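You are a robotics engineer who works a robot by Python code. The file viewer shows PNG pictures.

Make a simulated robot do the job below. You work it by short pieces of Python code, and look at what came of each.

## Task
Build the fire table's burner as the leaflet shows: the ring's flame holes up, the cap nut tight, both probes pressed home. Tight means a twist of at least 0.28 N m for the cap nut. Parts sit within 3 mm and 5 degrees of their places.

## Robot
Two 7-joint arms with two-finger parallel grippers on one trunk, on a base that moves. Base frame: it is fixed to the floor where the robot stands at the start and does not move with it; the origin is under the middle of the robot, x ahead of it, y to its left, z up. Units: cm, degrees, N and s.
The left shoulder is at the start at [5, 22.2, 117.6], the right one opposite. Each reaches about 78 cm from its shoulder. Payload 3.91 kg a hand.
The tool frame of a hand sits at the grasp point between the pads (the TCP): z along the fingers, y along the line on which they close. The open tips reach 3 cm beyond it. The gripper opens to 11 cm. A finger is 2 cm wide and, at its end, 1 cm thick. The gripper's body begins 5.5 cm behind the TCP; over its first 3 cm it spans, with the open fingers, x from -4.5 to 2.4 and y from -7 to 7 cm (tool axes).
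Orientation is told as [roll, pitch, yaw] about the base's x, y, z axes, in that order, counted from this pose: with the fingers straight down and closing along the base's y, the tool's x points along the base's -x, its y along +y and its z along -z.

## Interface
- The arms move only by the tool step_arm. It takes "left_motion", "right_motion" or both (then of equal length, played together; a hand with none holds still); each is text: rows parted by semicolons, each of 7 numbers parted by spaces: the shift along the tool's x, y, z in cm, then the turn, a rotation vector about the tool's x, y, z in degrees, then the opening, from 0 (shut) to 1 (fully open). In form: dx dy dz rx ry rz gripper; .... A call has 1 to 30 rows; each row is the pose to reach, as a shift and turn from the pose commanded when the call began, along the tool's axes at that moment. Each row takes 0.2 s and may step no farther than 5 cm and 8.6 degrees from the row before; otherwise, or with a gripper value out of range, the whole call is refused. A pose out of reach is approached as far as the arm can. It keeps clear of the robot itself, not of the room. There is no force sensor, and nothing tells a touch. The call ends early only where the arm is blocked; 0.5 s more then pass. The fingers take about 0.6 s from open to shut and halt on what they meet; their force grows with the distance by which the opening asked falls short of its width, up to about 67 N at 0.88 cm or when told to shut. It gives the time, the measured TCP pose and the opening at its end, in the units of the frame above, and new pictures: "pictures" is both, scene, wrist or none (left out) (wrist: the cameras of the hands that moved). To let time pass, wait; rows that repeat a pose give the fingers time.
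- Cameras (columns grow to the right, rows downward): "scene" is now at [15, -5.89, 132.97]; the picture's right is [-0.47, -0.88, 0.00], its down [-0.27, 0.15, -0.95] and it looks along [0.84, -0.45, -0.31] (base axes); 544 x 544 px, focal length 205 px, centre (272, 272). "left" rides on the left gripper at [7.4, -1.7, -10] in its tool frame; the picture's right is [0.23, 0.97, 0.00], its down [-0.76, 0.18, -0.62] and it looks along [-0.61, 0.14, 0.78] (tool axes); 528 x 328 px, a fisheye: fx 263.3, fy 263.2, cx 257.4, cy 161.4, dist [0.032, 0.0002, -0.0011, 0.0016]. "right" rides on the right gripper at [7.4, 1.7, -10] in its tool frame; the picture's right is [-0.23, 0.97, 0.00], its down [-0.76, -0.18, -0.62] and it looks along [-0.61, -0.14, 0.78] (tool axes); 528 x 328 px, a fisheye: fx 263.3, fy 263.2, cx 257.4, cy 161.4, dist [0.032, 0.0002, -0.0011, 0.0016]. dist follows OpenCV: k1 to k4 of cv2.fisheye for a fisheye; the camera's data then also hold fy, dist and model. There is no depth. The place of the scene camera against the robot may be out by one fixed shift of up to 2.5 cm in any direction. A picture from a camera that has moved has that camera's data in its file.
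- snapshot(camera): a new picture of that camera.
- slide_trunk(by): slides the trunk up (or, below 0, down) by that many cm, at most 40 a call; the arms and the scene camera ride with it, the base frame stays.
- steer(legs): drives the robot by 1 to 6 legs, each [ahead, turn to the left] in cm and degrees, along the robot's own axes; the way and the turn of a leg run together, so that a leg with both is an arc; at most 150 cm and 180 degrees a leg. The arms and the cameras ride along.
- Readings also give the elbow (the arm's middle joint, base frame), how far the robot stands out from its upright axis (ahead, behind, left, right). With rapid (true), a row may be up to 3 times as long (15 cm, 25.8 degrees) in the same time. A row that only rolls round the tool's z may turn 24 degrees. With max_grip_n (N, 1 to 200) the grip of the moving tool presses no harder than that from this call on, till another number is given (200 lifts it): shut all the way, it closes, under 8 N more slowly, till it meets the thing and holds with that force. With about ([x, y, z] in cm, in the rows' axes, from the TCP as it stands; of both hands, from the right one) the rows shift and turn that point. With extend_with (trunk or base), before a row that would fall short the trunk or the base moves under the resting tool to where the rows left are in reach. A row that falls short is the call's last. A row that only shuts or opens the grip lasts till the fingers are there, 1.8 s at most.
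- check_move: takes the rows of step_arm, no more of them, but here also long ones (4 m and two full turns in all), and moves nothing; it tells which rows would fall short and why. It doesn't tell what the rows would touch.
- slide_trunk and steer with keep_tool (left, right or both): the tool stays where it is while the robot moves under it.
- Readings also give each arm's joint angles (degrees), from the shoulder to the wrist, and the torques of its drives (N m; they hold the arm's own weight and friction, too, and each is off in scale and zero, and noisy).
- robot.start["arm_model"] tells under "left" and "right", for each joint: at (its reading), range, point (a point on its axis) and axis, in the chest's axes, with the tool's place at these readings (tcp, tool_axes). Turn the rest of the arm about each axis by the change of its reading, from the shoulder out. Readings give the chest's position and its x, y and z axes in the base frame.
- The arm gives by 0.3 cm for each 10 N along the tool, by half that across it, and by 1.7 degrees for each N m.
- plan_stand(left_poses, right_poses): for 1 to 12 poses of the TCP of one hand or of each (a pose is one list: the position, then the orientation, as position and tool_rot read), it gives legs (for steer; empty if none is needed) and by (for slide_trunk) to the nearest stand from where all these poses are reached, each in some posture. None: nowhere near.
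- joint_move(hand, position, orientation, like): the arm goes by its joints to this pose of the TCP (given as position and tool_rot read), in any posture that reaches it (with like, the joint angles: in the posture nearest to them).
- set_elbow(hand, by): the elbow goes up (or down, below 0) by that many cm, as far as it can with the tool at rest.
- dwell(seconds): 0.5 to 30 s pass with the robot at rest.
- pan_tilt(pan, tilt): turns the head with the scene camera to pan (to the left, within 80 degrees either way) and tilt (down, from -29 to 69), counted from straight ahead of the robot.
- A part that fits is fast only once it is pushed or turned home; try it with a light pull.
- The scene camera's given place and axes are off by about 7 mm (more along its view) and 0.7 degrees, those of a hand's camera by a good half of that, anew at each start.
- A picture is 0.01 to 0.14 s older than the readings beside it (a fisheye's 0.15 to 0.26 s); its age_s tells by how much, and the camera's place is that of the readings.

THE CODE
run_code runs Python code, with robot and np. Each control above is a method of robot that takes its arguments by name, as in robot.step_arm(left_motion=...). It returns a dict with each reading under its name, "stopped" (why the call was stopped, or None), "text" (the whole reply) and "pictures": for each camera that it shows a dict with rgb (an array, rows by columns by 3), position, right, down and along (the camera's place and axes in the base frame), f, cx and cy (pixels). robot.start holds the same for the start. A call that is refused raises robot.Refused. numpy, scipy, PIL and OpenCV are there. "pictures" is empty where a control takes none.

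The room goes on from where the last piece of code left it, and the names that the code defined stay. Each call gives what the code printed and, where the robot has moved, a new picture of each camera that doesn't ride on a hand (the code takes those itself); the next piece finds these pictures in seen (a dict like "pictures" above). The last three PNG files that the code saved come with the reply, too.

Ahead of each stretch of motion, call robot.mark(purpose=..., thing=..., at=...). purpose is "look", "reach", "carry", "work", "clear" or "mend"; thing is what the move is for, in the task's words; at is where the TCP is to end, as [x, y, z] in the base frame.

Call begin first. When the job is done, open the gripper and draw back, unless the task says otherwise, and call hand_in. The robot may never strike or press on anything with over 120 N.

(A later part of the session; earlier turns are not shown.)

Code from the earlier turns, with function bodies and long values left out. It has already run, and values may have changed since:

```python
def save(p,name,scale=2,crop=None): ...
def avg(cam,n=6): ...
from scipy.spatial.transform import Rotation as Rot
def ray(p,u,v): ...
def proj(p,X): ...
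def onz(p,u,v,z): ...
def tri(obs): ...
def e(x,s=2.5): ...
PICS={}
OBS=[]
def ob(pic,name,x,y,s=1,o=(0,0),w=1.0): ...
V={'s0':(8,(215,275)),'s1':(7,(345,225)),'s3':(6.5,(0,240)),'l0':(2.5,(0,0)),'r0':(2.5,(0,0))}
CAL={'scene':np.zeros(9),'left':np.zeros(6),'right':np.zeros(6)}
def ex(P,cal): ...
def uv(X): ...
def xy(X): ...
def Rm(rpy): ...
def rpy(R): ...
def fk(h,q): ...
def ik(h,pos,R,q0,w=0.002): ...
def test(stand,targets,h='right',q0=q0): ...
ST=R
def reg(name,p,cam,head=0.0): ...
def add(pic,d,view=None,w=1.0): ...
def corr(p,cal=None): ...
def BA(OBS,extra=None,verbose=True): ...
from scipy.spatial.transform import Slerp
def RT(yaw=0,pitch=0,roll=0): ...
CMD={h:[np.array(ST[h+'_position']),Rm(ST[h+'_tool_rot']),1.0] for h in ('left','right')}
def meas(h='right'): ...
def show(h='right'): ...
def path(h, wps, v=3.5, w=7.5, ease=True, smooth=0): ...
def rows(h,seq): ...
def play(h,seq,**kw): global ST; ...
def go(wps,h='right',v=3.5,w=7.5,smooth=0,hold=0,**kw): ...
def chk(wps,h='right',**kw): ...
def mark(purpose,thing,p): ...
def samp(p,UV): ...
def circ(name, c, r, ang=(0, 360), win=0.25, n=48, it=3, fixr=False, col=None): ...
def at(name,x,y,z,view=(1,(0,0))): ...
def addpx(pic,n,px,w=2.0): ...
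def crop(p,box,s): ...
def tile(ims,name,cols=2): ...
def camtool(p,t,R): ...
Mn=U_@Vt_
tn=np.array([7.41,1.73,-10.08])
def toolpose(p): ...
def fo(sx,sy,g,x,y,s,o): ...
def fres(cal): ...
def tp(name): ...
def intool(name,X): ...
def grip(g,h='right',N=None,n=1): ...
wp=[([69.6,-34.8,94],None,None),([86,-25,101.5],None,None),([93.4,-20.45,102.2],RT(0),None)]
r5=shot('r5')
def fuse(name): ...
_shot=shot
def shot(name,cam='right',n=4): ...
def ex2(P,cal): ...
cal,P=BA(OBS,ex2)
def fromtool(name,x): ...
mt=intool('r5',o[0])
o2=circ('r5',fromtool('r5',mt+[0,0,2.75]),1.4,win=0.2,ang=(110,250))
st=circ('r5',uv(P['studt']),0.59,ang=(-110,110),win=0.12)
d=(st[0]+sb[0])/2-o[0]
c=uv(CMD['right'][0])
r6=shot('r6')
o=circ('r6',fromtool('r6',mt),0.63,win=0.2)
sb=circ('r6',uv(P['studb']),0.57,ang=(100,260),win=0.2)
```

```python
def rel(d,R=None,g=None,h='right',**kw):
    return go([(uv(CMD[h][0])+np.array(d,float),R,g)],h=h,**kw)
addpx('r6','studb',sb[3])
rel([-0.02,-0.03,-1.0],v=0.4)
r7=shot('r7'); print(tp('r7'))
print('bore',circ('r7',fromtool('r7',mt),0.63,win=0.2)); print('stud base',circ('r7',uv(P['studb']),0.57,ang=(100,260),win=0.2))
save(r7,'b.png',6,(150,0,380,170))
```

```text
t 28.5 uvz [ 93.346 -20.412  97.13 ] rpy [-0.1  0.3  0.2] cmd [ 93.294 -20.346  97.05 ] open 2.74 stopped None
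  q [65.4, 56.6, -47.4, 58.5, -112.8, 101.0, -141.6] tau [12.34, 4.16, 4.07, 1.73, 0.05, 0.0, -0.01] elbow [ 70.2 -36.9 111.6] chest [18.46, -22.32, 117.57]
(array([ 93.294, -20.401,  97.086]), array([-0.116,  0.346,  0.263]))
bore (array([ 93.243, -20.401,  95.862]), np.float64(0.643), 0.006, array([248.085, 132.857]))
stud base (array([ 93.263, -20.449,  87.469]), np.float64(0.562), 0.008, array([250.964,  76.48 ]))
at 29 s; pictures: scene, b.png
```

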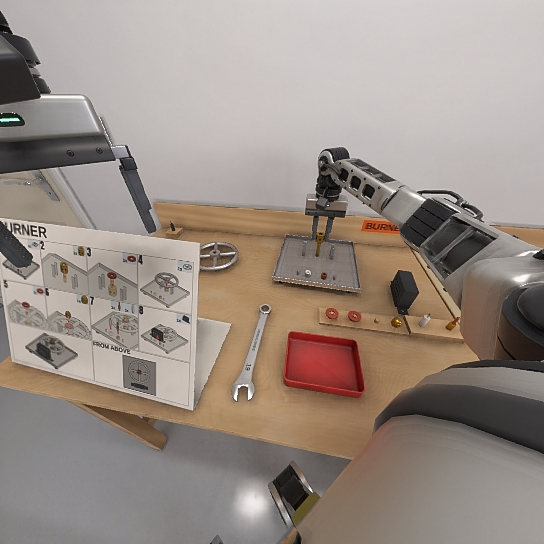

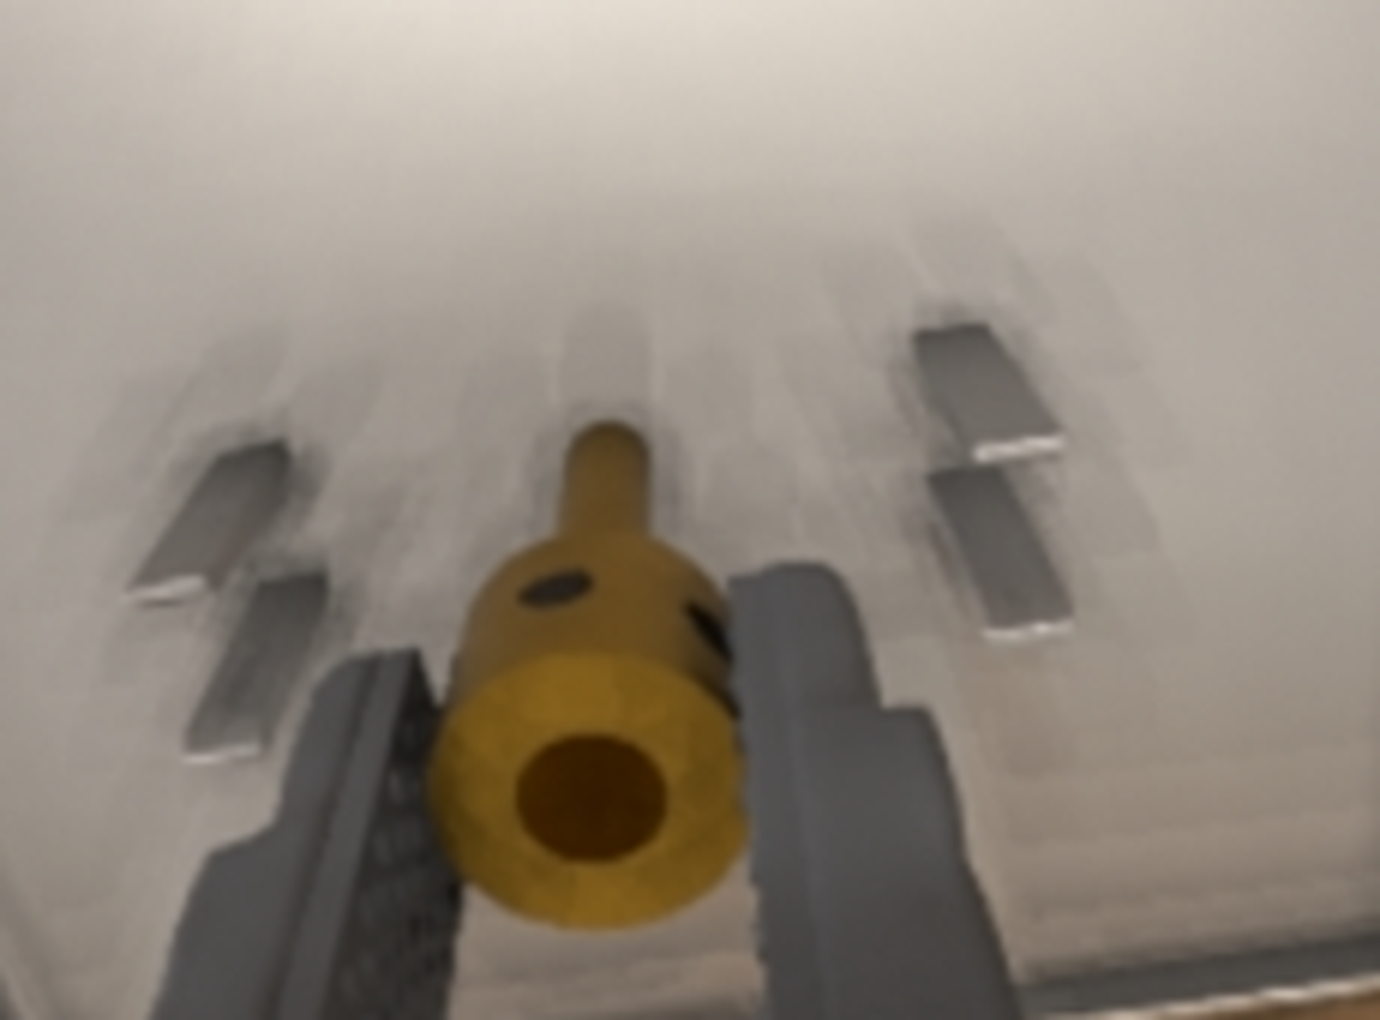

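```python
rel([0.0,-0.03,-5.7],v=1.3)
r8=shot('r8'); print(tp('r8'))
print('bore',circ('r8',fromtool('r8',mt),0.63,win=0.2))
save(r8,'b.png',6,(150,0,380,200))
```

```text
t 30.1 uvz [ 93.168 -20.489  91.31 ] rpy [-0.1  0.3  0.2] cmd [ 93.294 -20.376  91.35 ] open 2.74 stopped None
  q [59.6, 55.4, -48.5, 56.4, -112.5, 93.6, -142.1] tau [12.41, 3.24, 4.0, 2.31, 0.34, -0.07, 0.0] elbow [ 69.6 -36.8 109.5] chest [18.46, -22.34, 117.57]
(array([ 93.19 , -20.444,  91.313]), array([-0.133,  0.283,  0.191]))
bore (array([ 93.096, -20.47 ,  90.09 ]), np.float64(0.626), 0.088, array([247.374, 132.241]))
at 30 s; pictures: scene, b.png
```

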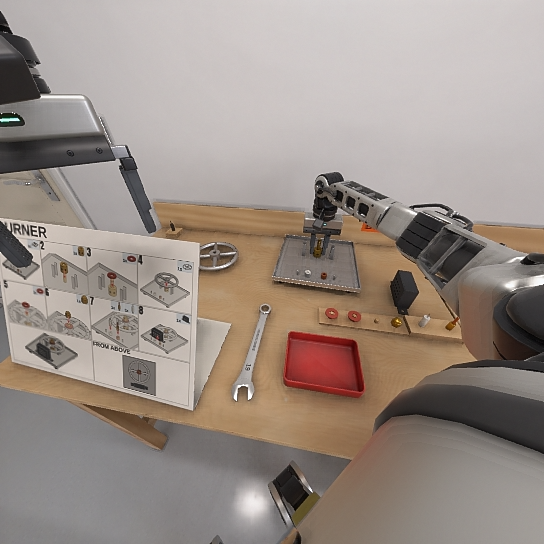

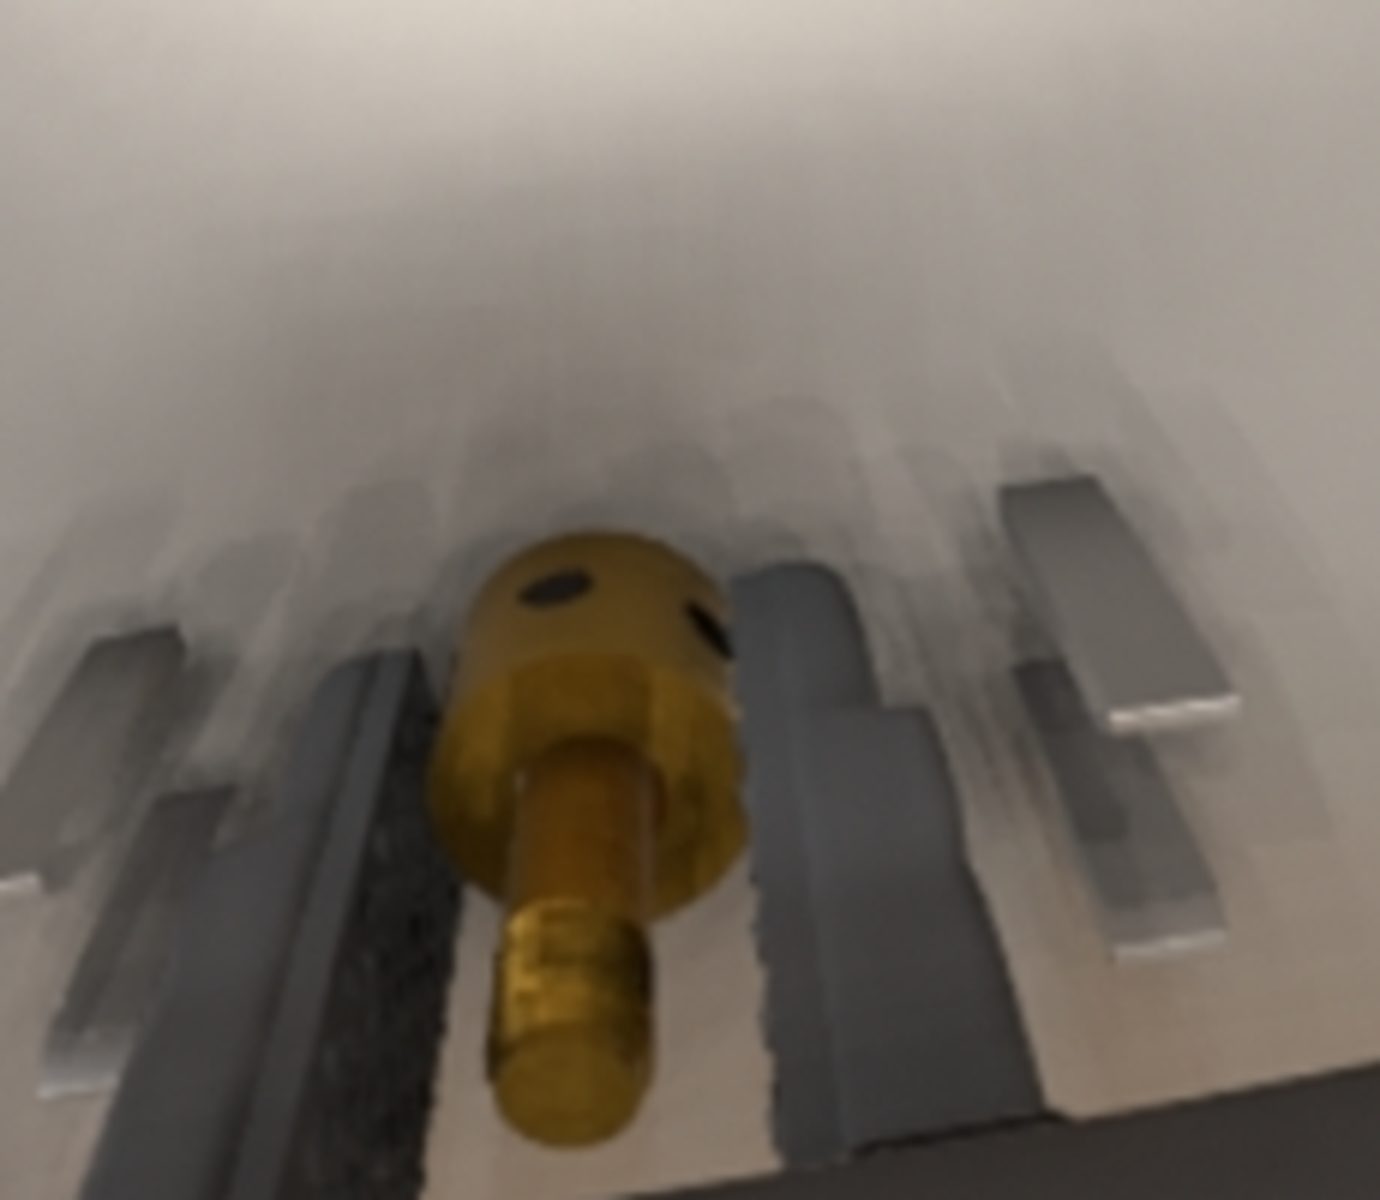

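```python
V['r8']=(6,(150,0)); V['r7']=(6,(150,0)); V['r6']=(6,(150,0))
o=circ('r8',at('r8',571,1085,93.68,V['r8']),0.57,ang=(-80,80),win=0.1); print(o); 
add('r8',dict(fLF=(1175,709),fLB=(1170,943)));add('r7',dict(fLF=(1019,446),fLB=(1028,629),fRF=(164,591),fRB=(221,752)));add('r6',dict(fLF=(1003,411),fLB=(1014,591),fRF=(185,550),fRB=(237,711)))
OBS[:]=[x for x in OBS if not (x[0]=='r1' and x[1] in('fLB','fLF')) and (x[0],x[1])!=('r5','hA')]
addpx('r8','studt',o[3]); addpx('r7','studb',[250.964,76.48])
rel([0,0,-0.2],v=0.4)
mark('clear','brass mixer',[93.3,-20.4,98])
grip(3.6)
r9=shot('r9'); save(r9,'a.png',6,(150,0,380,200))
cal,P=BA(OBS,ex2); CAL.update(cal)
print(cal); print(fres(CAL))
for n in ['W1','W2','studb','studt','fLF','fLB','fRF','fRB','mixer','bc1','bc2']: print(n,uv(P[n]))
```

```text
(array([ 93.183, -20.516,  93.68 ]), np.float64(0.497), 0.005, array([243.98 , 182.064]))
t 30.6 uvz [ 93.432 -20.283  91.26 ] rpy [-0.1  0.3  0.2] cmd [ 93.294 -20.376  91.15 ] open 2.74 stopped None
  q [59.5, 55.4, -48.5, 56.2, -112.5, 93.4, -142.2] tau [12.28, 2.79, 4.11, 2.34, 0.51, -0.17, -0.01] elbow [ 69.6 -36.8 109.5] chest [18.46, -22.34, 117.57]
t 31.3 uvz [ 93.25  -20.289  91.16 ] rpy [-0.1  0.3  0.2] cmd [ 93.294 -20.376  91.15 ] open 3.64 stopped None
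  q [59.5, 55.2, -48.6, 56.1, -112.6, 93.3, -142.1] tau [11.71, 5.08, 3.96, 1.64, 0.05, 0.07, 0.0] elbow [ 69.5 -36.4 109.4] chest [18.45, -22.32, 117.57]
res ('s0', 'wjaw') [-0.426  0.962]
res ('l0', 'w1') [1.259 0.862]
res ('l0', 'w2') [0.91  0.825]
res ('l0', 'speck') [1.236 0.033]
res ('l0', 'bc1') [0.893 0.889]
res ('s4', 'pinR') [0.447 1.055]
res ('l1', 'wring') [-1.478 -0.681]
res ('l1', 'bsock') [-0.989 -0.38 ]
res ('s5', 'leaft') [-0.883 -0.998]
res ('r2', 'pinL') [-1.207  0.207]
res ('r4', 'W2') [-1.207  0.106]
res ('r6', 'studb') [-0.528  0.871]
res ('r6', 'fLF') [-1.032  1.039]
res ('r6', 'fRF') [0.087 1.589]
rms 0.4694091765889221
{'scene': array([ 0.164,  0.227, -0.525, -0.277, -0.057, -0.172, -0.878,  0.493, -0.481]), 'left': array([ 0.189, -0.336,  0.001, -0.208,  0.262,  0.023]), 'right': array([ 0.485,  0.315,  0.315,  0.026, -0.079,  0.147]), 'st0': array([-0.191, -0.394, -0.15 ]), 'fing': array([-0.021,  0.095, -0.011])}
[-0.212  0.109  0.05   0.564 -0.015 -0.667 -0.431 -0.571  0.11   0.064  0.006  0.139]
W1 [ 69.356 -23.962  86.943]
W2 [ 69.307 -29.464  86.943]
studb [ 93.249 -20.455  87.411]
studt [ 93.207 -20.483  93.661]
fLF [ 92.644 -15.734  91.182]
fLB [ 94.758 -15.894  91.353]
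fRF [ 91.93  -24.945  91.923]
fRB [ 93.968 -25.044  91.984]
mixer [ 69.165 -34.933  88.389]
bc1 [ 66.84  -21.02   85.609]
bc2 [ 71.743 -21.035  85.805]
at 31 s; pictures: scene, a.png
```

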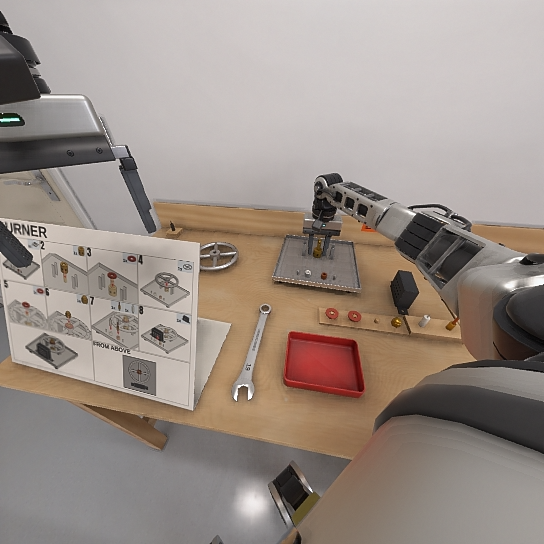

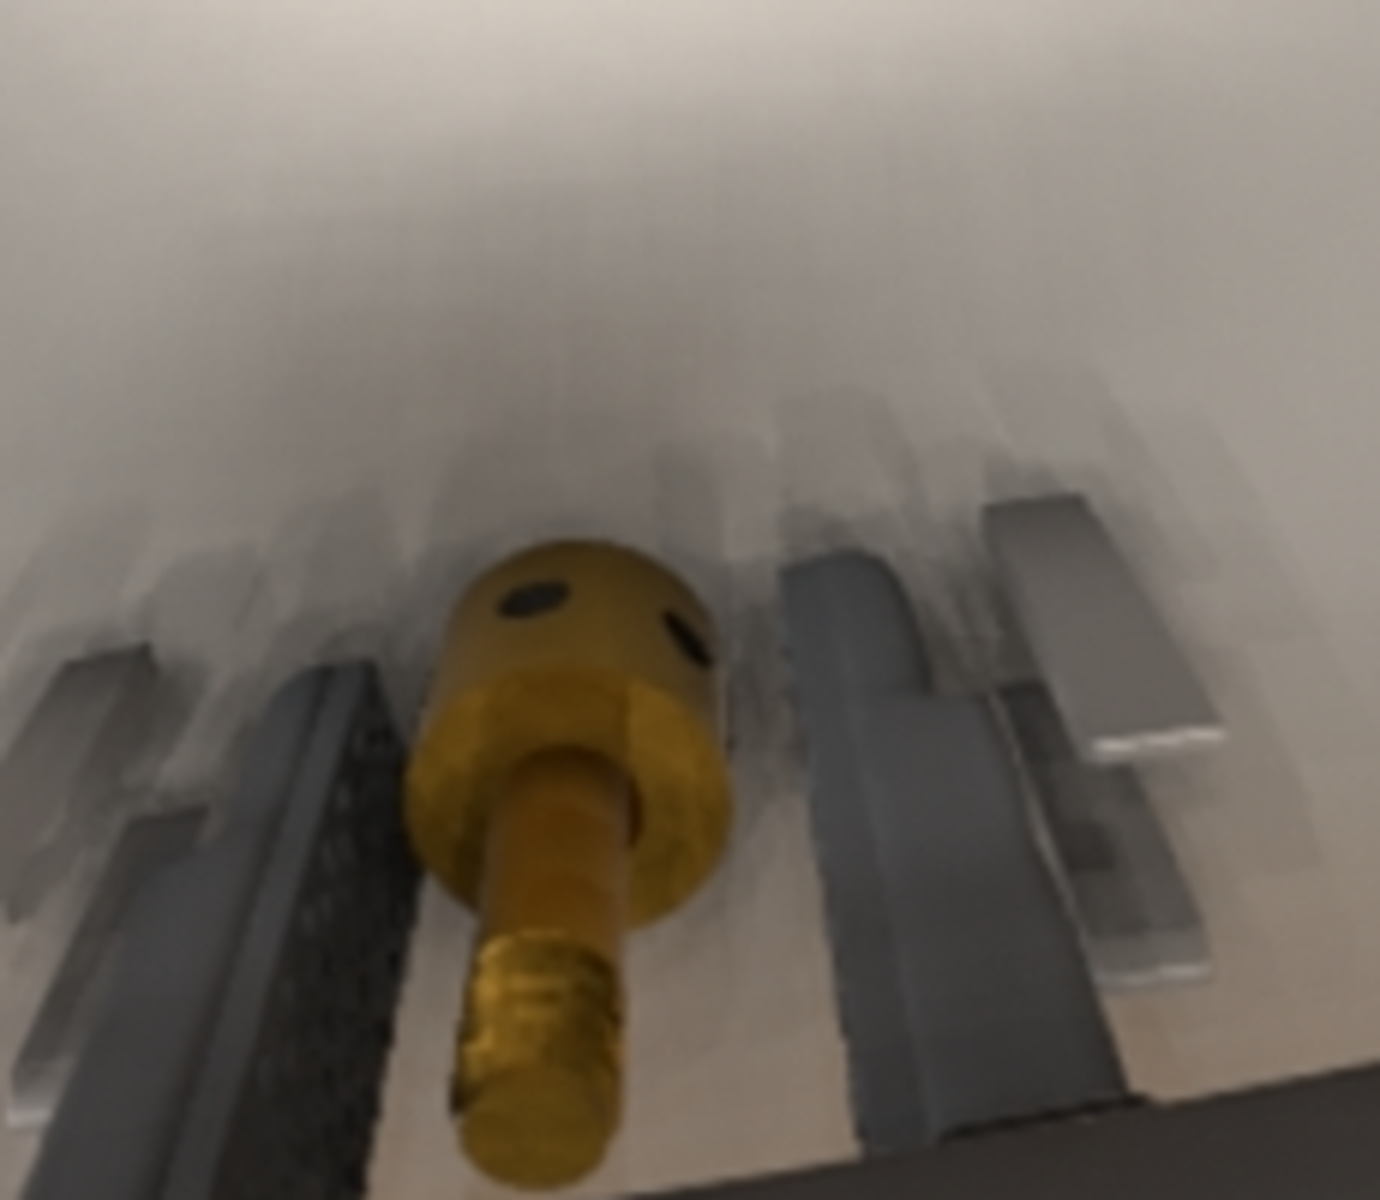

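```python
mark('reach','first red washer',[69.4,-23.96,89.3])
go([([93.25,-20.45,98.5],None,3.7),([86,-21.5,98.5],None,4.1),([69.45,-23.96,92.3],RT(0),4.1)],smooth=0.6)
r10=shot('r10'); print(tp('r10'))
for n in ['W1','W2']:
    o=circ('r10',uv(P[n]),1.6,win=0.2); print(n,o,intool('r10',o[0])); 
save(r10,'a.png',6,(150,0,380,200))
```

```text
t 34.0 uvz [ 69.553 -23.884  92.27 ] rpy [-0.2  0.2  0.2] cmd [ 69.45 -23.96  92.3 ] open 4.04 stopped None
  q [35.4, 91.6, -50.0, 127.1, -97.7, 77.9, -99.4] tau [5.07, 7.14, 4.37, 0.34, 0.14, 0.04, -0.01] elbow [ 62.9 -51.1 117.7] chest [18.46, -22.32, 117.57]
(array([ 69.523, -23.909,  92.252]), array([-0.153,  0.226,  0.208]))
W1 (array([ 69.445, -23.923,  86.943]), np.float64(1.609), 0.06, array([249.779,  98.348])) [0.058 0.001 5.31 ]
W2 (array([ 69.405, -29.441,  86.943]), np.float64(1.602), 0.075, array([171.261, 116.412])) [ 0.117 -5.517  5.325]
at 34 s; pictures: scene, a.png
```

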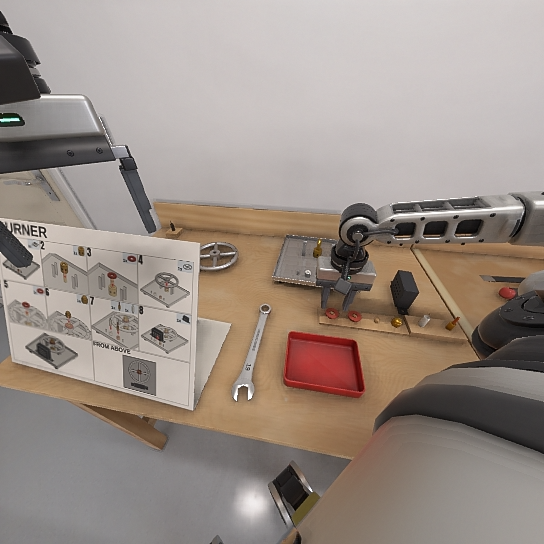

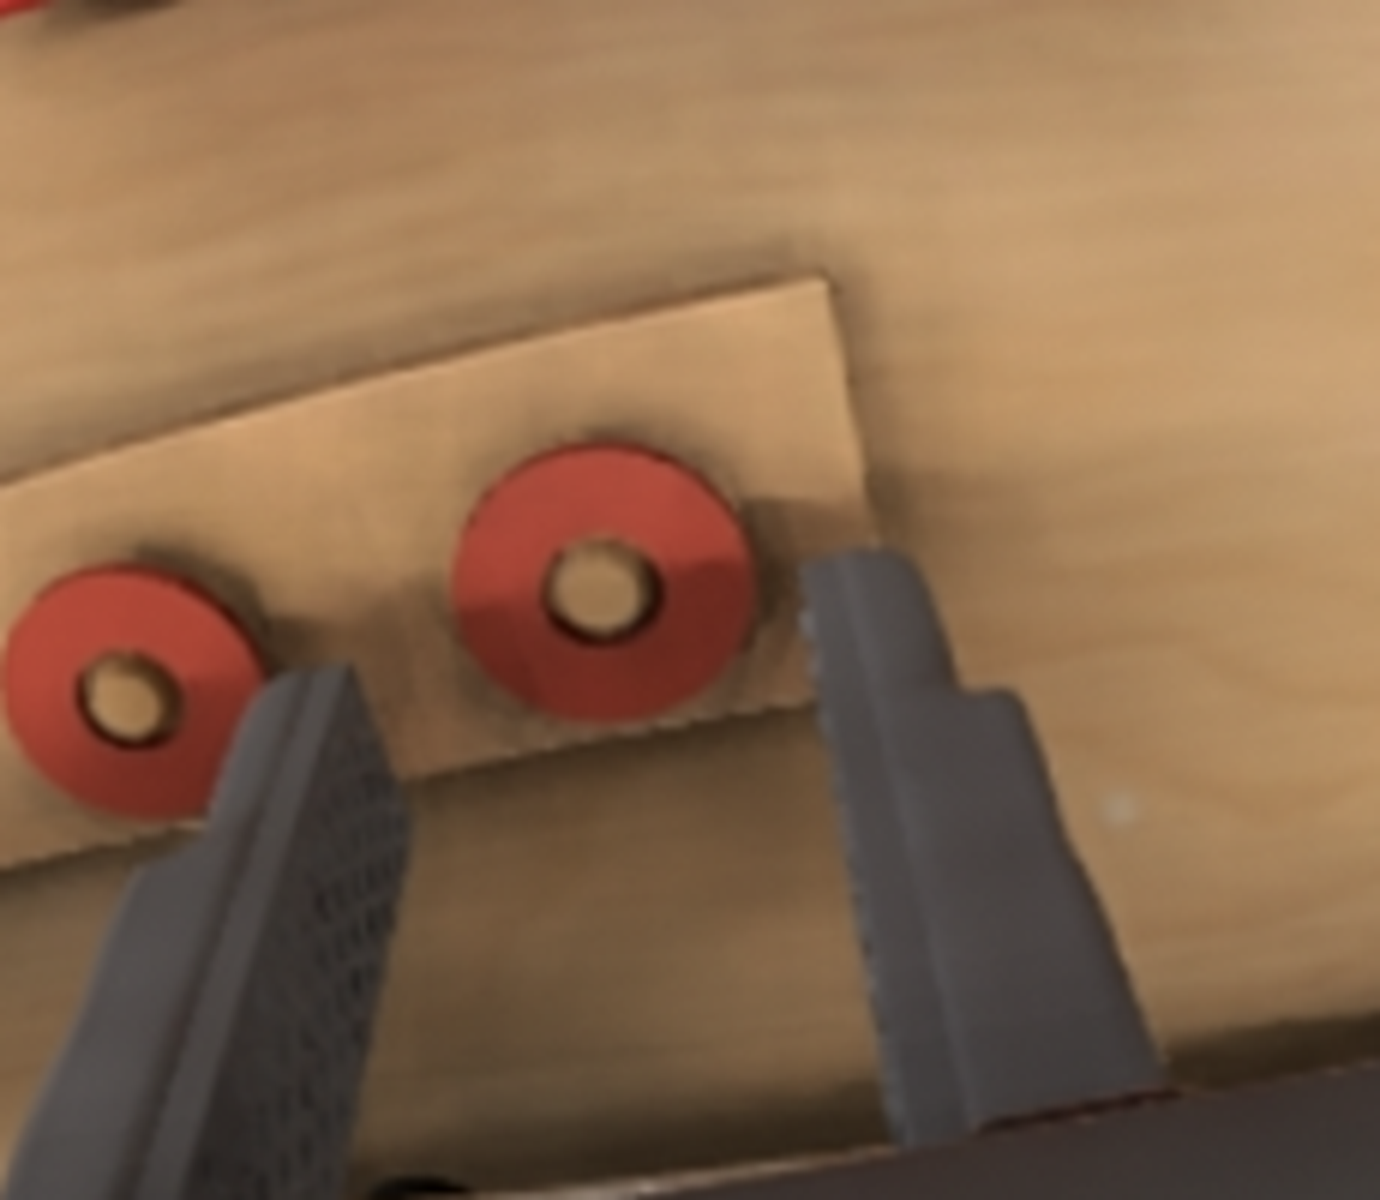

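```python
rel([-0.03,0,-3.0],v=2.0,g=3.9)
grip(0,N=15)
r11=shot('r11'); print(tp('r11'))
o=circ('r11',uv(P['W1']),1.6,win=0.2,ang=[(-60,60),(120,240)]); print(o,intool('r11',o[0]))
o=circ('r11',uv(P['W1']),0.65,win=0.12,ang=(-100,100)); print(o,intool('r11',o[0]))
save(r11,'a.png',8,(170,50,330,180))
```

```text
t 35.7 uvz [ 69.426 -23.909  89.32 ] rpy [-0.2  0.2  0.1] cmd [ 69.42 -23.96  89.3 ] open 4.34 stopped None
  q [32.5, 89.4, -52.5, 125.5, -102.1, 74.3, -98.6] tau [5.15, 6.77, 4.28, 0.6, 0.05, 0.05, 0.01] elbow [ 63.4 -50.7 116.6] chest [18.46, -22.32, 117.57]
t 36.6 uvz [ 69.414 -23.901  89.32 ] rpy [-0.2  0.2  0.1] cmd [ 69.42 -23.96  89.3 ] open 3.1 stopped None
  q [32.5, 89.4, -52.5, 125.5, -102.1, 74.3, -98.6] tau [5.28, 6.95, 4.32, 0.61, 0.05, 0.05, 0.01] elbow [ 63.4 -50.7 116.6] chest [18.46, -22.32, 117.57]
(array([ 69.401, -23.926,  89.305]), array([-0.193,  0.274,  0.121]))
(array([ 69.504, -23.984,  86.943]), np.float64(1.637), 0.048, array([248.365, 124.138])) [-0.114 -0.049  2.362]
(array([ 69.378, -23.917,  86.943]), np.float64(0.587), 0.04, array([248.986, 121.948])) [0.012 0.018 2.363]
at 37 s; pictures: scene, a.png
```

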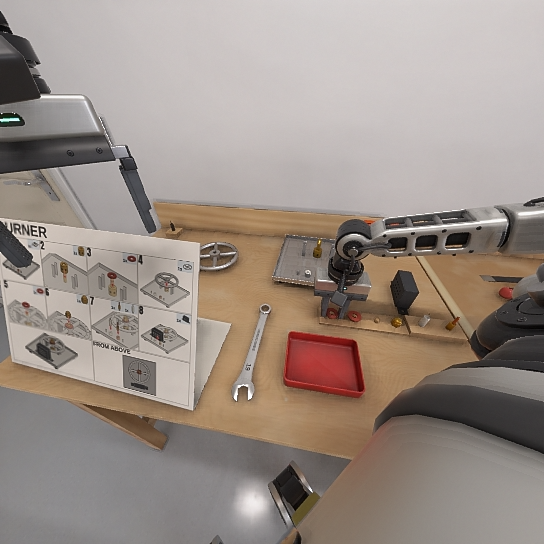

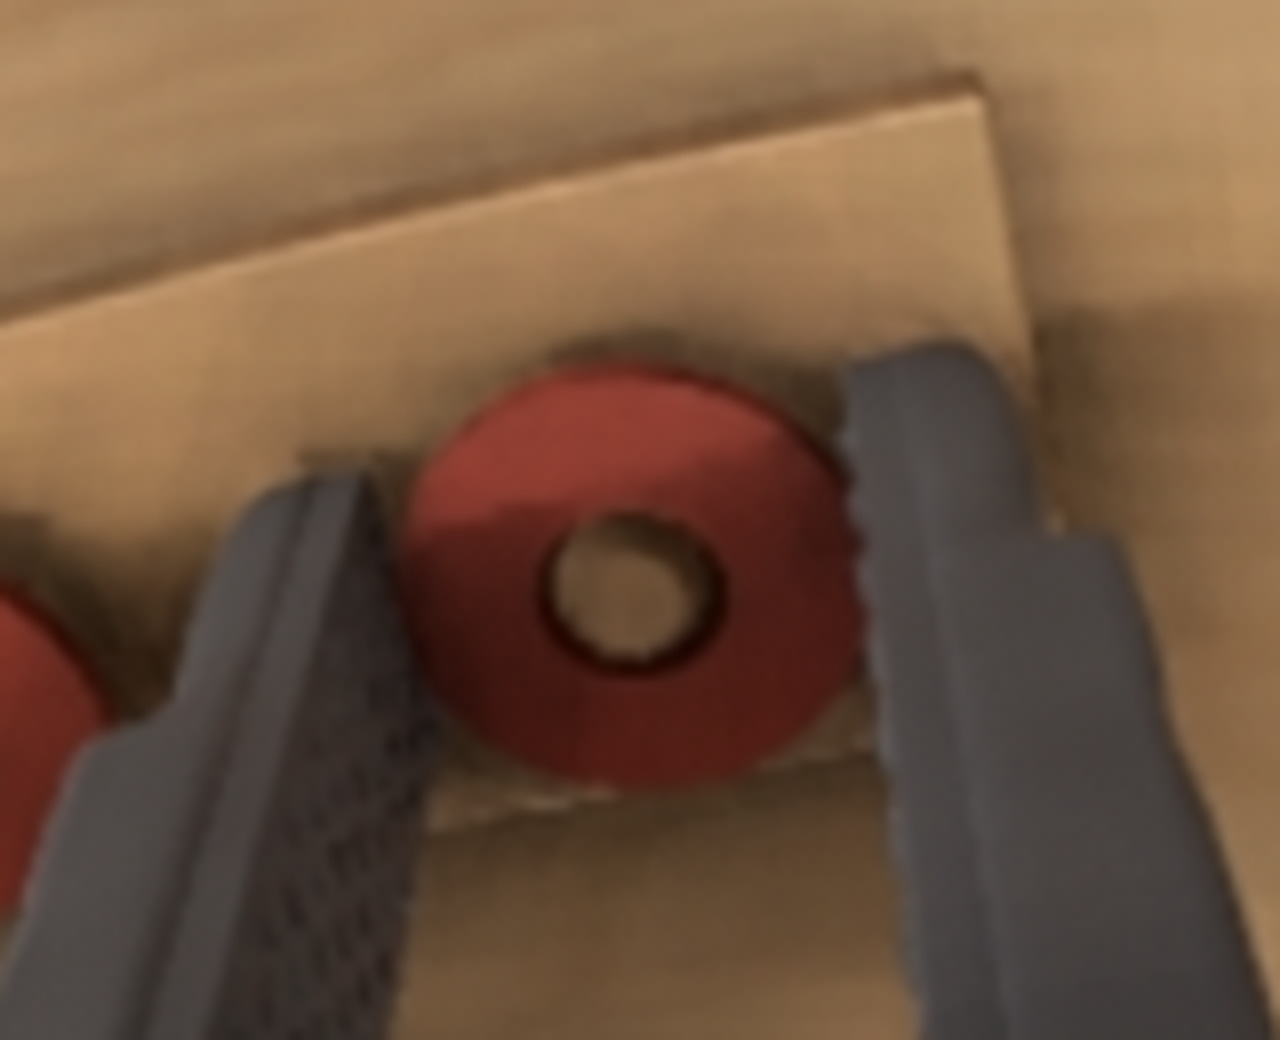

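```python
mark('carry','first red washer',[93.3,-20.45,92.8])
go([([69.42,-23.96,93],None,None),([86,-21.5,99],None,None),([93.28,-20.45,99],None,None),([93.28,-20.45,96.8],RT(0),None)],smooth=0.6)
r12=shot('r12'); print(tp('r12'))
save(r12,'a.png',8,(170,50,330,180))
```

```text
t 39.3 uvz [ 93.24  -20.495  96.75 ] rpy [0.  0.1 0.2] cmd [ 93.28 -20.45  96.8 ] open 3.1 stopped None
  q [64.3, 56.5, -45.9, 58.9, -113.7, 101.1, -141.6] tau [11.67, 4.42, 3.98, 2.08, 0.05, -0.02, 0.05] elbow [ 69.9 -36.5 111.1] chest [18.46, -22.32, 117.57]
(array([ 93.212, -20.503,  96.796]), array([-0.03 ,  0.155,  0.168]))
at 39 s; pictures: scene, a.png
```

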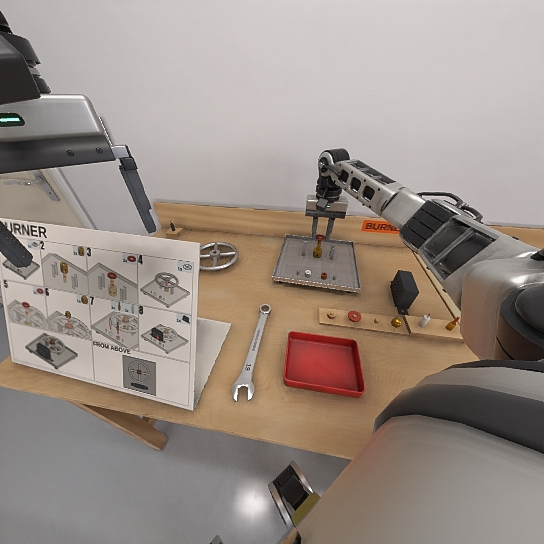

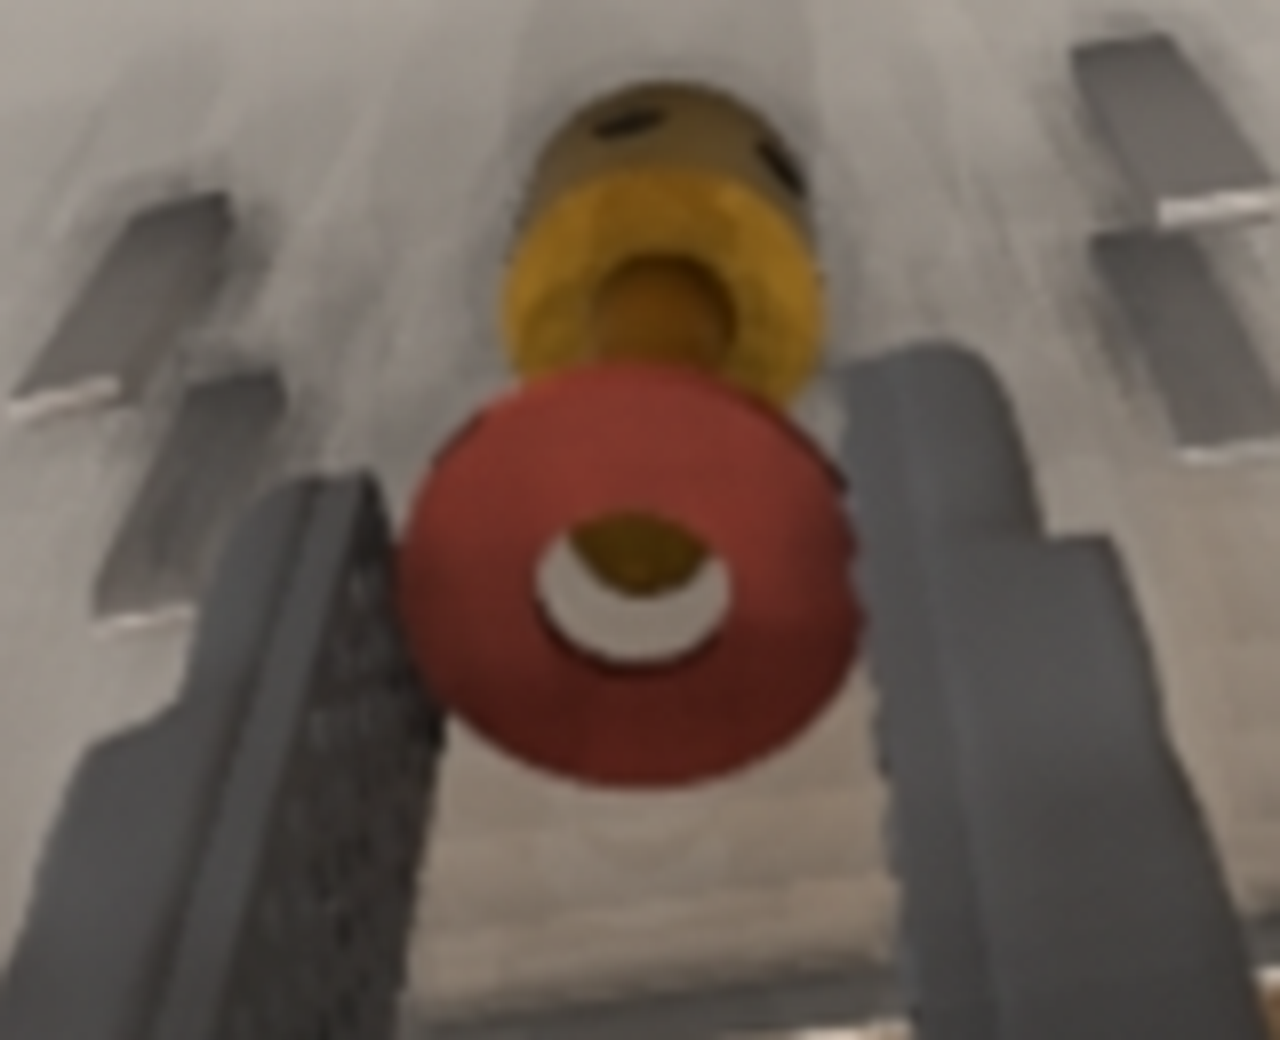

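```python
w=fromtool('r12',[0.03,0,2.36])
oo=circ('r12',w,1.6,win=0.15,ang=(-55,55)); print('outer far',oo)
oo=circ('r12',w,1.6,win=0.15,ang=(-55,55),fixr=True); print('outer far',oo)
oo=circ('r12',w,0.66,win=0.12,ang=(95,265)); print('hole near',oo)
oo=circ('r12',w-[0,0,0.2],0.66,win=0.12,ang=(-80,80)); print('hole far (bottom)',oo)
oo=circ('r12',w-[0,0,0.2],1.6,win=0.12,ang=(140,220),fixr=True); print('outer near (bottom)',oo)
print('stud tip',circ('r12',uv(P['studt']),0.5,win=0.15,ang=(-50,50),fixr=True))
print('mixer top',circ('r12',[93.25,-20.43,90.12],1.4,win=0.15,ang=(70,290)))
print('mixer bore',circ('r12',[93.25,-20.43,90.12],0.64,win=0.15,ang=(90,270)))
print('mixer bottom',circ('r12',[93.25,-20.43,87.38],1.4,win=0.15,ang=(110,250)))
```

```text
outer far (array([ 93.345, -20.522,  94.436]), np.float64(1.599), 0.007, array([249.027, 124.44 ]))
outer far (array([ 93.343, -20.522,  94.436]), 1.6, 0.007, array([249.019, 124.415]))
hole near (array([ 93.305, -20.552,  94.436]), np.float64(0.639), 0.026, array([248.313, 123.931]))
hole far (bottom) (array([ 93.305, -20.52 ,  94.236]), np.float64(0.656), 0.007, array([248.993, 121.992]))
outer near (bottom) (array([ 93.269, -20.543,  94.236]), 1.6, 0.031, array([248.422, 121.526]))
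stud tip (array([ 93.292, -20.487,  93.661]), 0.5, 0.008, array([249.772, 116.661]))
mixer top (array([ 93.122, -20.351,  90.12 ]), np.float64(1.368), 0.047, array([252.429,  89.303]))
mixer bore (array([ 93.146, -20.364,  90.12 ]), np.float64(0.639), 0.011, array([252.326,  89.658]))
mixer bottom (array([ 93.189, -20.382,  87.38 ]), np.float64(1.367), 0.012, array([252.856,  76.557]))
at 39 s; pictures: none, as the robot has not moved
```

```python
rel([-0.04,0.04,-1.05],v=0.4)
r13=shot('r13'); print(tp('r13'))
save(r13,'a.png',8,(170,50,330,180))
```

```text
t 40.5 uvz [ 93.225 -20.62   95.74 ] rpy [-0.  -0.1 -0.1] cmd [ 93.24 -20.41  95.75] open 3.1 stopped None
  q [62.8, 56.8, -45.9, 59.4, -113.4, 99.6, -141.2] tau [10.43, 4.46, 3.5, 1.93, 0.32, 0.52, 0.02] elbow [ 70.2 -37.1 110.9] chest [18.48, -22.31, 117.57]
(array([ 93.246, -20.587,  95.742]), array([ 0.064, -0.089, -0.032]))
at 41 s; pictures: scene, a.png
```

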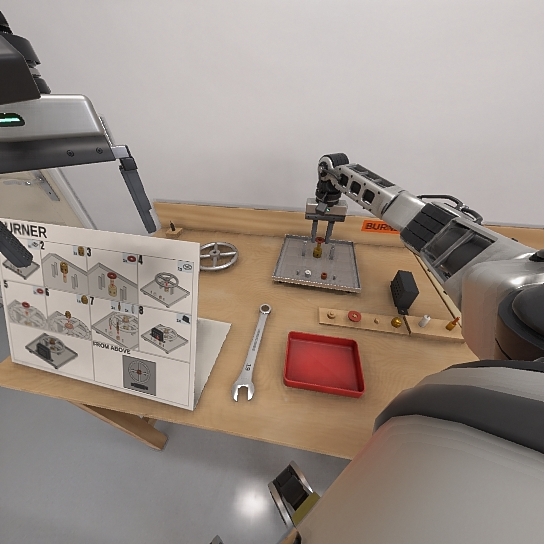

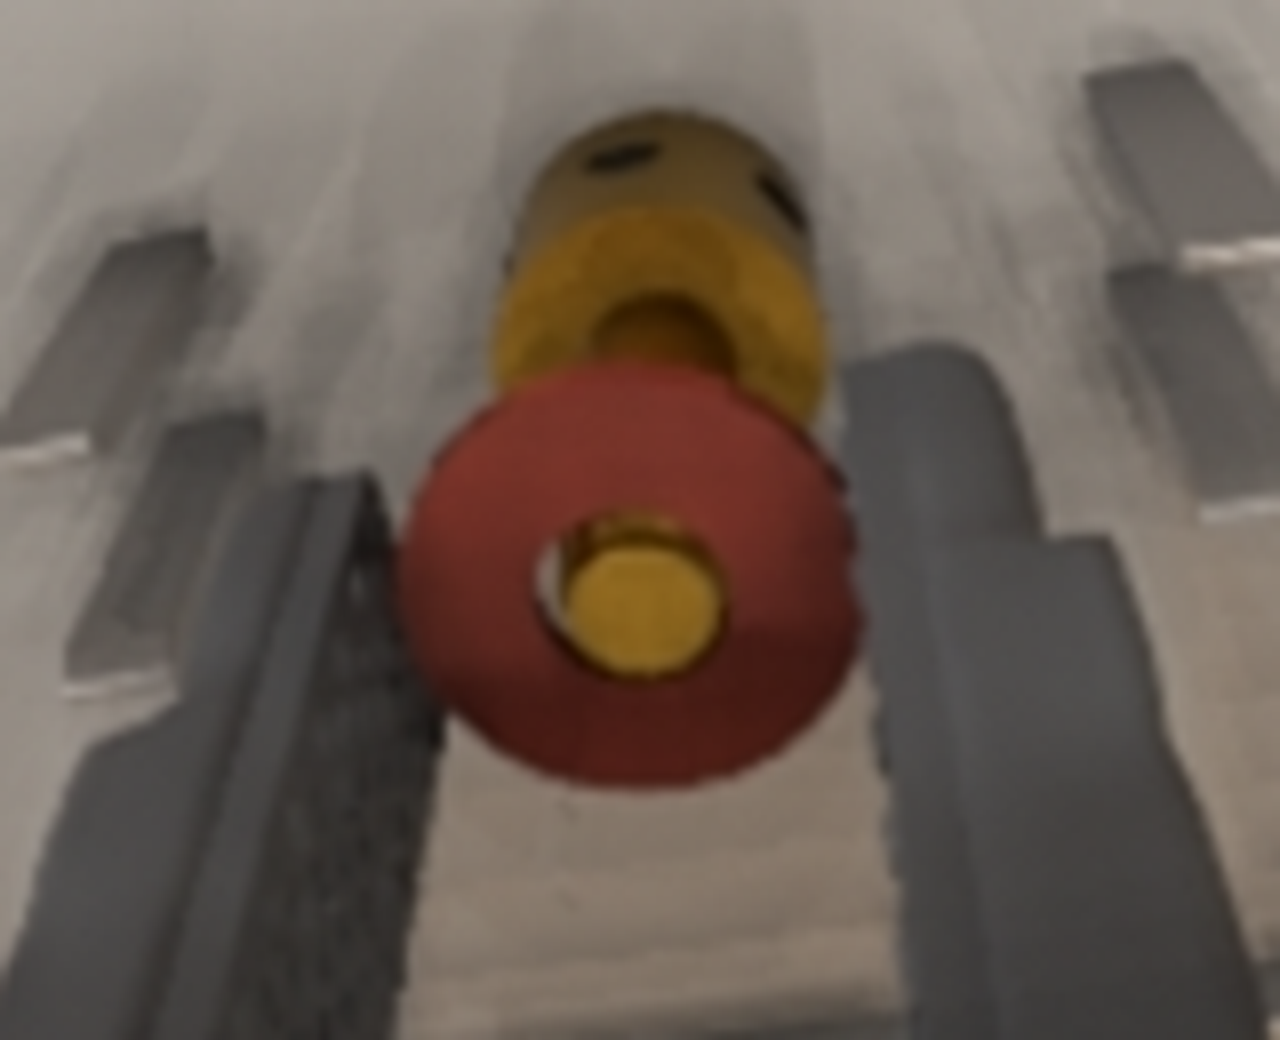

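```python
def wrench(tau0,ztool=2.5,h='right',S=None):
    S=S or ST
    q=np.array(S[h+'_joint angles']); p,R,pts,axs=fk(h,q); x=p+R[:,2]*ztool
    J=np.array([np.cross(axs[i],x-pts[i])/100 for i in range(7)])
    dt=np.array(S[h+'_joint torques'])-tau0
    W=1/np.array([0.6,0.8,0.3,0.4,0.05,0.05,0.03])
    F=np.linalg.lstsq(J[:6]*W[:6,None],-dt[:6]*W[:6],rcond=None)[0]
    return uv(np.array(S['chest axes']).T@F).round(1),round(dt[6],3)
print(wrench(np.array([11.67,4.42,3.98,2.08,0.05,-0.02,0.05])))
S8=dict(ST); S8['right_joint torques']=[12.28,2.79,4.11,2.34,0.51,-0.17,-0.01]; S8['right_joint angles']=[59.5,55.4,-48.5,56.2,-112.5,93.4,-142.2]
print('mixer case',wrench(np.array([11.71,5.08,3.96,1.64,0.05,0.07,0.0]),S=S8))
print('stud tip',circ('r13',uv(P['studt']),0.5,win=0.15))
print('mixer bore',circ('r13',[93.25,-20.43,90.12],0.64,win=0.15,ang=(110,250)))
print('washer',circ('r13',fromtool('r13',[-0.1,0,2.36]),1.6,win=0.15,ang=(-55,55),fixr=True))
```

```text
(array([2.7, 0.6, 1.1]), np.float64(-0.03))
mixer case (array([ 0.4, -2.4,  0.1]), np.float64(-0.01))
stud tip (array([ 93.323, -20.553,  93.661]), np.float64(0.502), 0.035, array([249.512, 125.858]))
mixer bore (array([ 93.091, -20.416,  90.12 ]), np.float64(0.586), 0.008, array([251.975,  94.327]))
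washer (array([ 93.406, -20.613,  93.382]), 1.6, 0.009, array([248.938, 124.725]))
at 41 s; pictures: none, as the robot has not moved
```

```python
TAU0=np.array([11.7,4.6,3.98,1.9,0.05,0.0,0.0])
go([([93.31,-20.37,95.2],None,None),([93.33,-20.39,92.7],None,None)],v=1.0)
print(wrench(TAU0))
r14=shot('r14'); print(tp('r14'))
save(r14,'a.png',8,(170,50,330,190))
```

```text
t 41.8 uvz [ 93.184 -20.465  92.56 ] rpy [-0.   0.1  0.1] cmd [ 93.33 -20.39  92.7 ] open 3.1 stopped None
  q [59.8, 55.9, -46.7, 57.7, -113.2, 95.5, -141.8] tau [11.99, 4.2, 3.87, 1.59, 0.05, 0.04, -0.02] elbow [ 69.7 -36.5 109.8] chest [18.46, -22.32, 117.57]
(array([0.1, 0.1, 0.1]), np.float64(-0.02))
(array([ 93.2  , -20.469,  92.562]), array([0.024, 0.133, 0.113]))
at 42 s; pictures: scene, a.png
```

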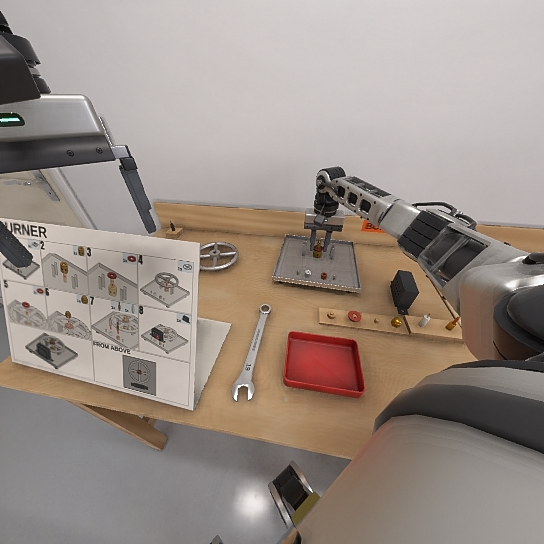

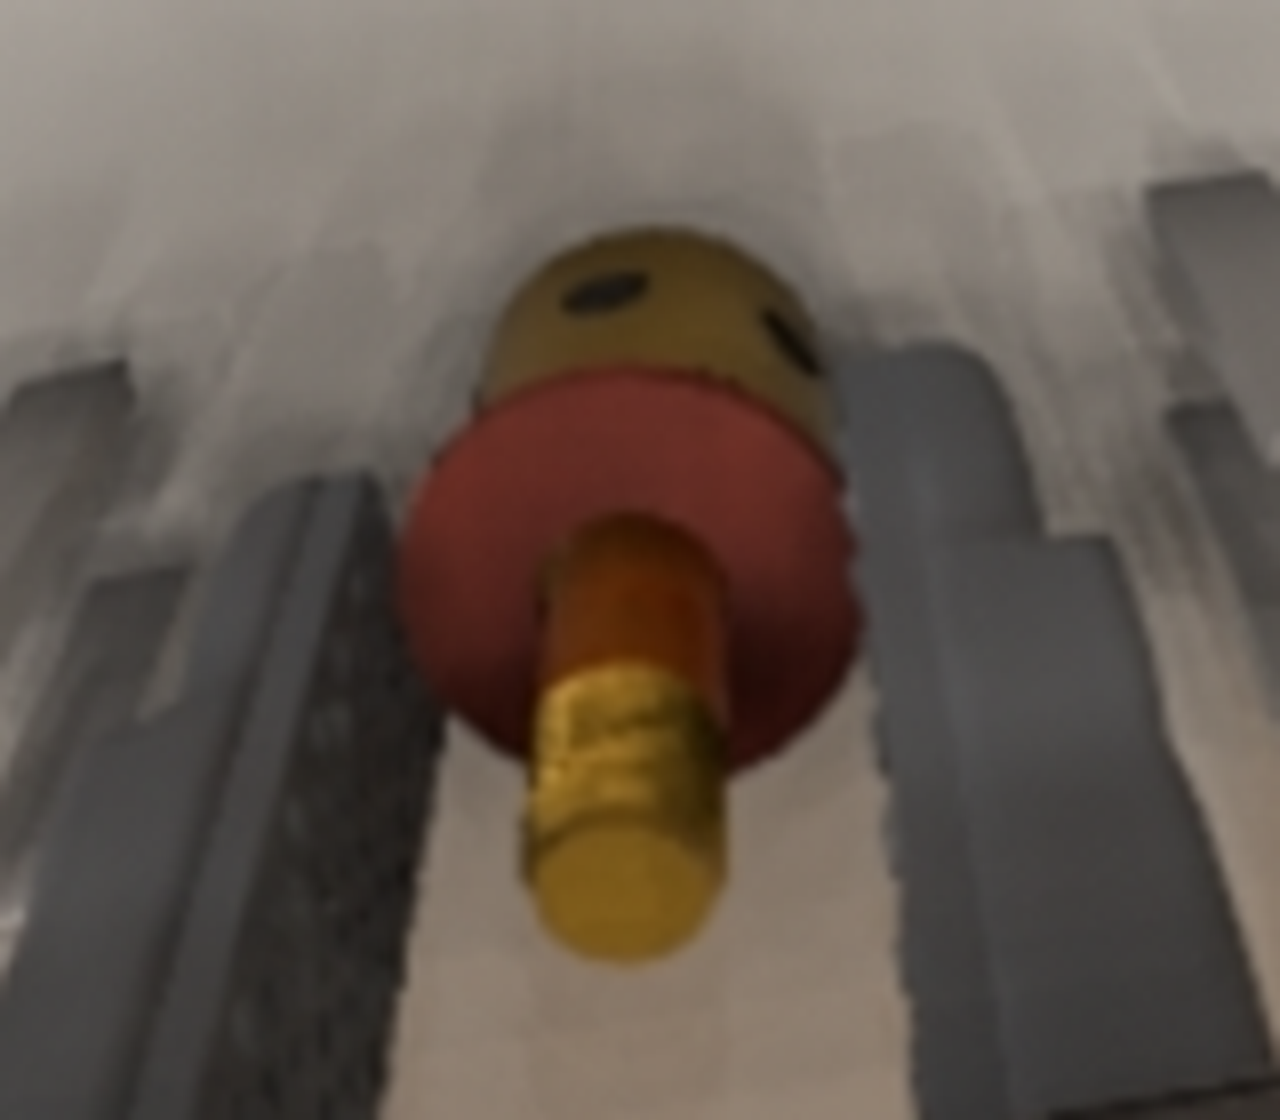

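```python
mark('clear','first red washer',[93.3,-20.4,101])
grip(3.9)
r15=shot('r15'); save(r15,'a.png',8,(170,50,330,190))
vw=(10,(155,212))
hub=at('s5',597,407,87.2,vw); print('hub',hub)
for nm,(x,y) in dict(r=(815,412),b=(593,568),t=(610,315),l=(455,441)).items():
    q=at('s5',x,y,86.2,vw); print(nm,q,np.degrees(np.arctan2(*(q-hub)[1::-1])),np.hypot(*(q-hub)[:2]))
print('l1 spoke end',at('l1',700,575,86.2,(10,(85,120))))
print('r5 spoke end',at('r5',1228,45,86.2,(2.5,(0,0))))
T={'ring%d'%y:([89.6,14.4,89.5],y) for y in (-40,-10,20)}
for hd in (72,76,80): print(hd); test((22.45,-18.35,hd,117.6),T,q0=np.array([60,56,-47,58,-113,95,-100.]))
```

```text
t 42.4 uvz [ 93.182 -20.456  92.56 ] rpy [-0.   0.1  0.1] cmd [ 93.33 -20.39  92.7 ] open 3.93 stopped None
  q [59.8, 55.9, -46.7, 57.7, -113.2, 95.5, -141.8] tau [11.97, 4.57, 3.96, 1.78, 0.04, 0.06, 0.01] elbow [ 69.7 -36.5 109.8] chest [18.46, -22.32, 117.57]
hub [89.562 14.678 87.2  ]
r [91.845  7.633 86.2  ] -72.05105007000633 7.405534940179154
b [82.25  12.171 86.2  ] -161.06998574341478 7.7303960130152225
t [96.777 17.146 86.2  ] 18.88358938774008 7.624908239185691
l [88.145 19.507 86.2  ] 106.35820951553553 5.032540320708883
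l1 spoke end [87.227 22.667 86.2  ]
r5 spoke end [91.878  7.865 86.2  ]
72
  ring-40 [  66.   47.  -48.   33. -118.   89.  -87.] 0.0 [ 71.  -8. 110.]
  ring-10 [  66.   47.  -50.   33. -117.   88. -117.] 0.0 [ 71.  -8. 110.]
  ring20 [  67.   47.  -52.   33. -116.   88. -146.] 0.0 [ 71.  -8. 110.]
76
  ring-40 [  60.   55.  -46.   41. -115.   89.  -84.] 0.0 [ 72.  -8. 110.]
  ring-10 [  61.   55.  -48.   41. -114.   89. -114.] 0.0 [ 72.  -9. 110.]
  ring20 [  61.   55.  -49.   41. -113.   89. -144.] 0.0 [ 72.  -9. 110.]
80
  ring-40 [  54.   62.  -43.   47. -111.   89.  -82.] 0.0 [ 73.  -9. 110.]
  ring-10 [  54.   63.  -45.   47. -110.   88. -112.] 0.0 [ 73.  -9. 110.]
  ring20 [  55.   63.  -47.   47. -109.   88. -142.] 0.0 [ 73.  -9. 110.]
at 42 s; pictures: scene, a.png
```

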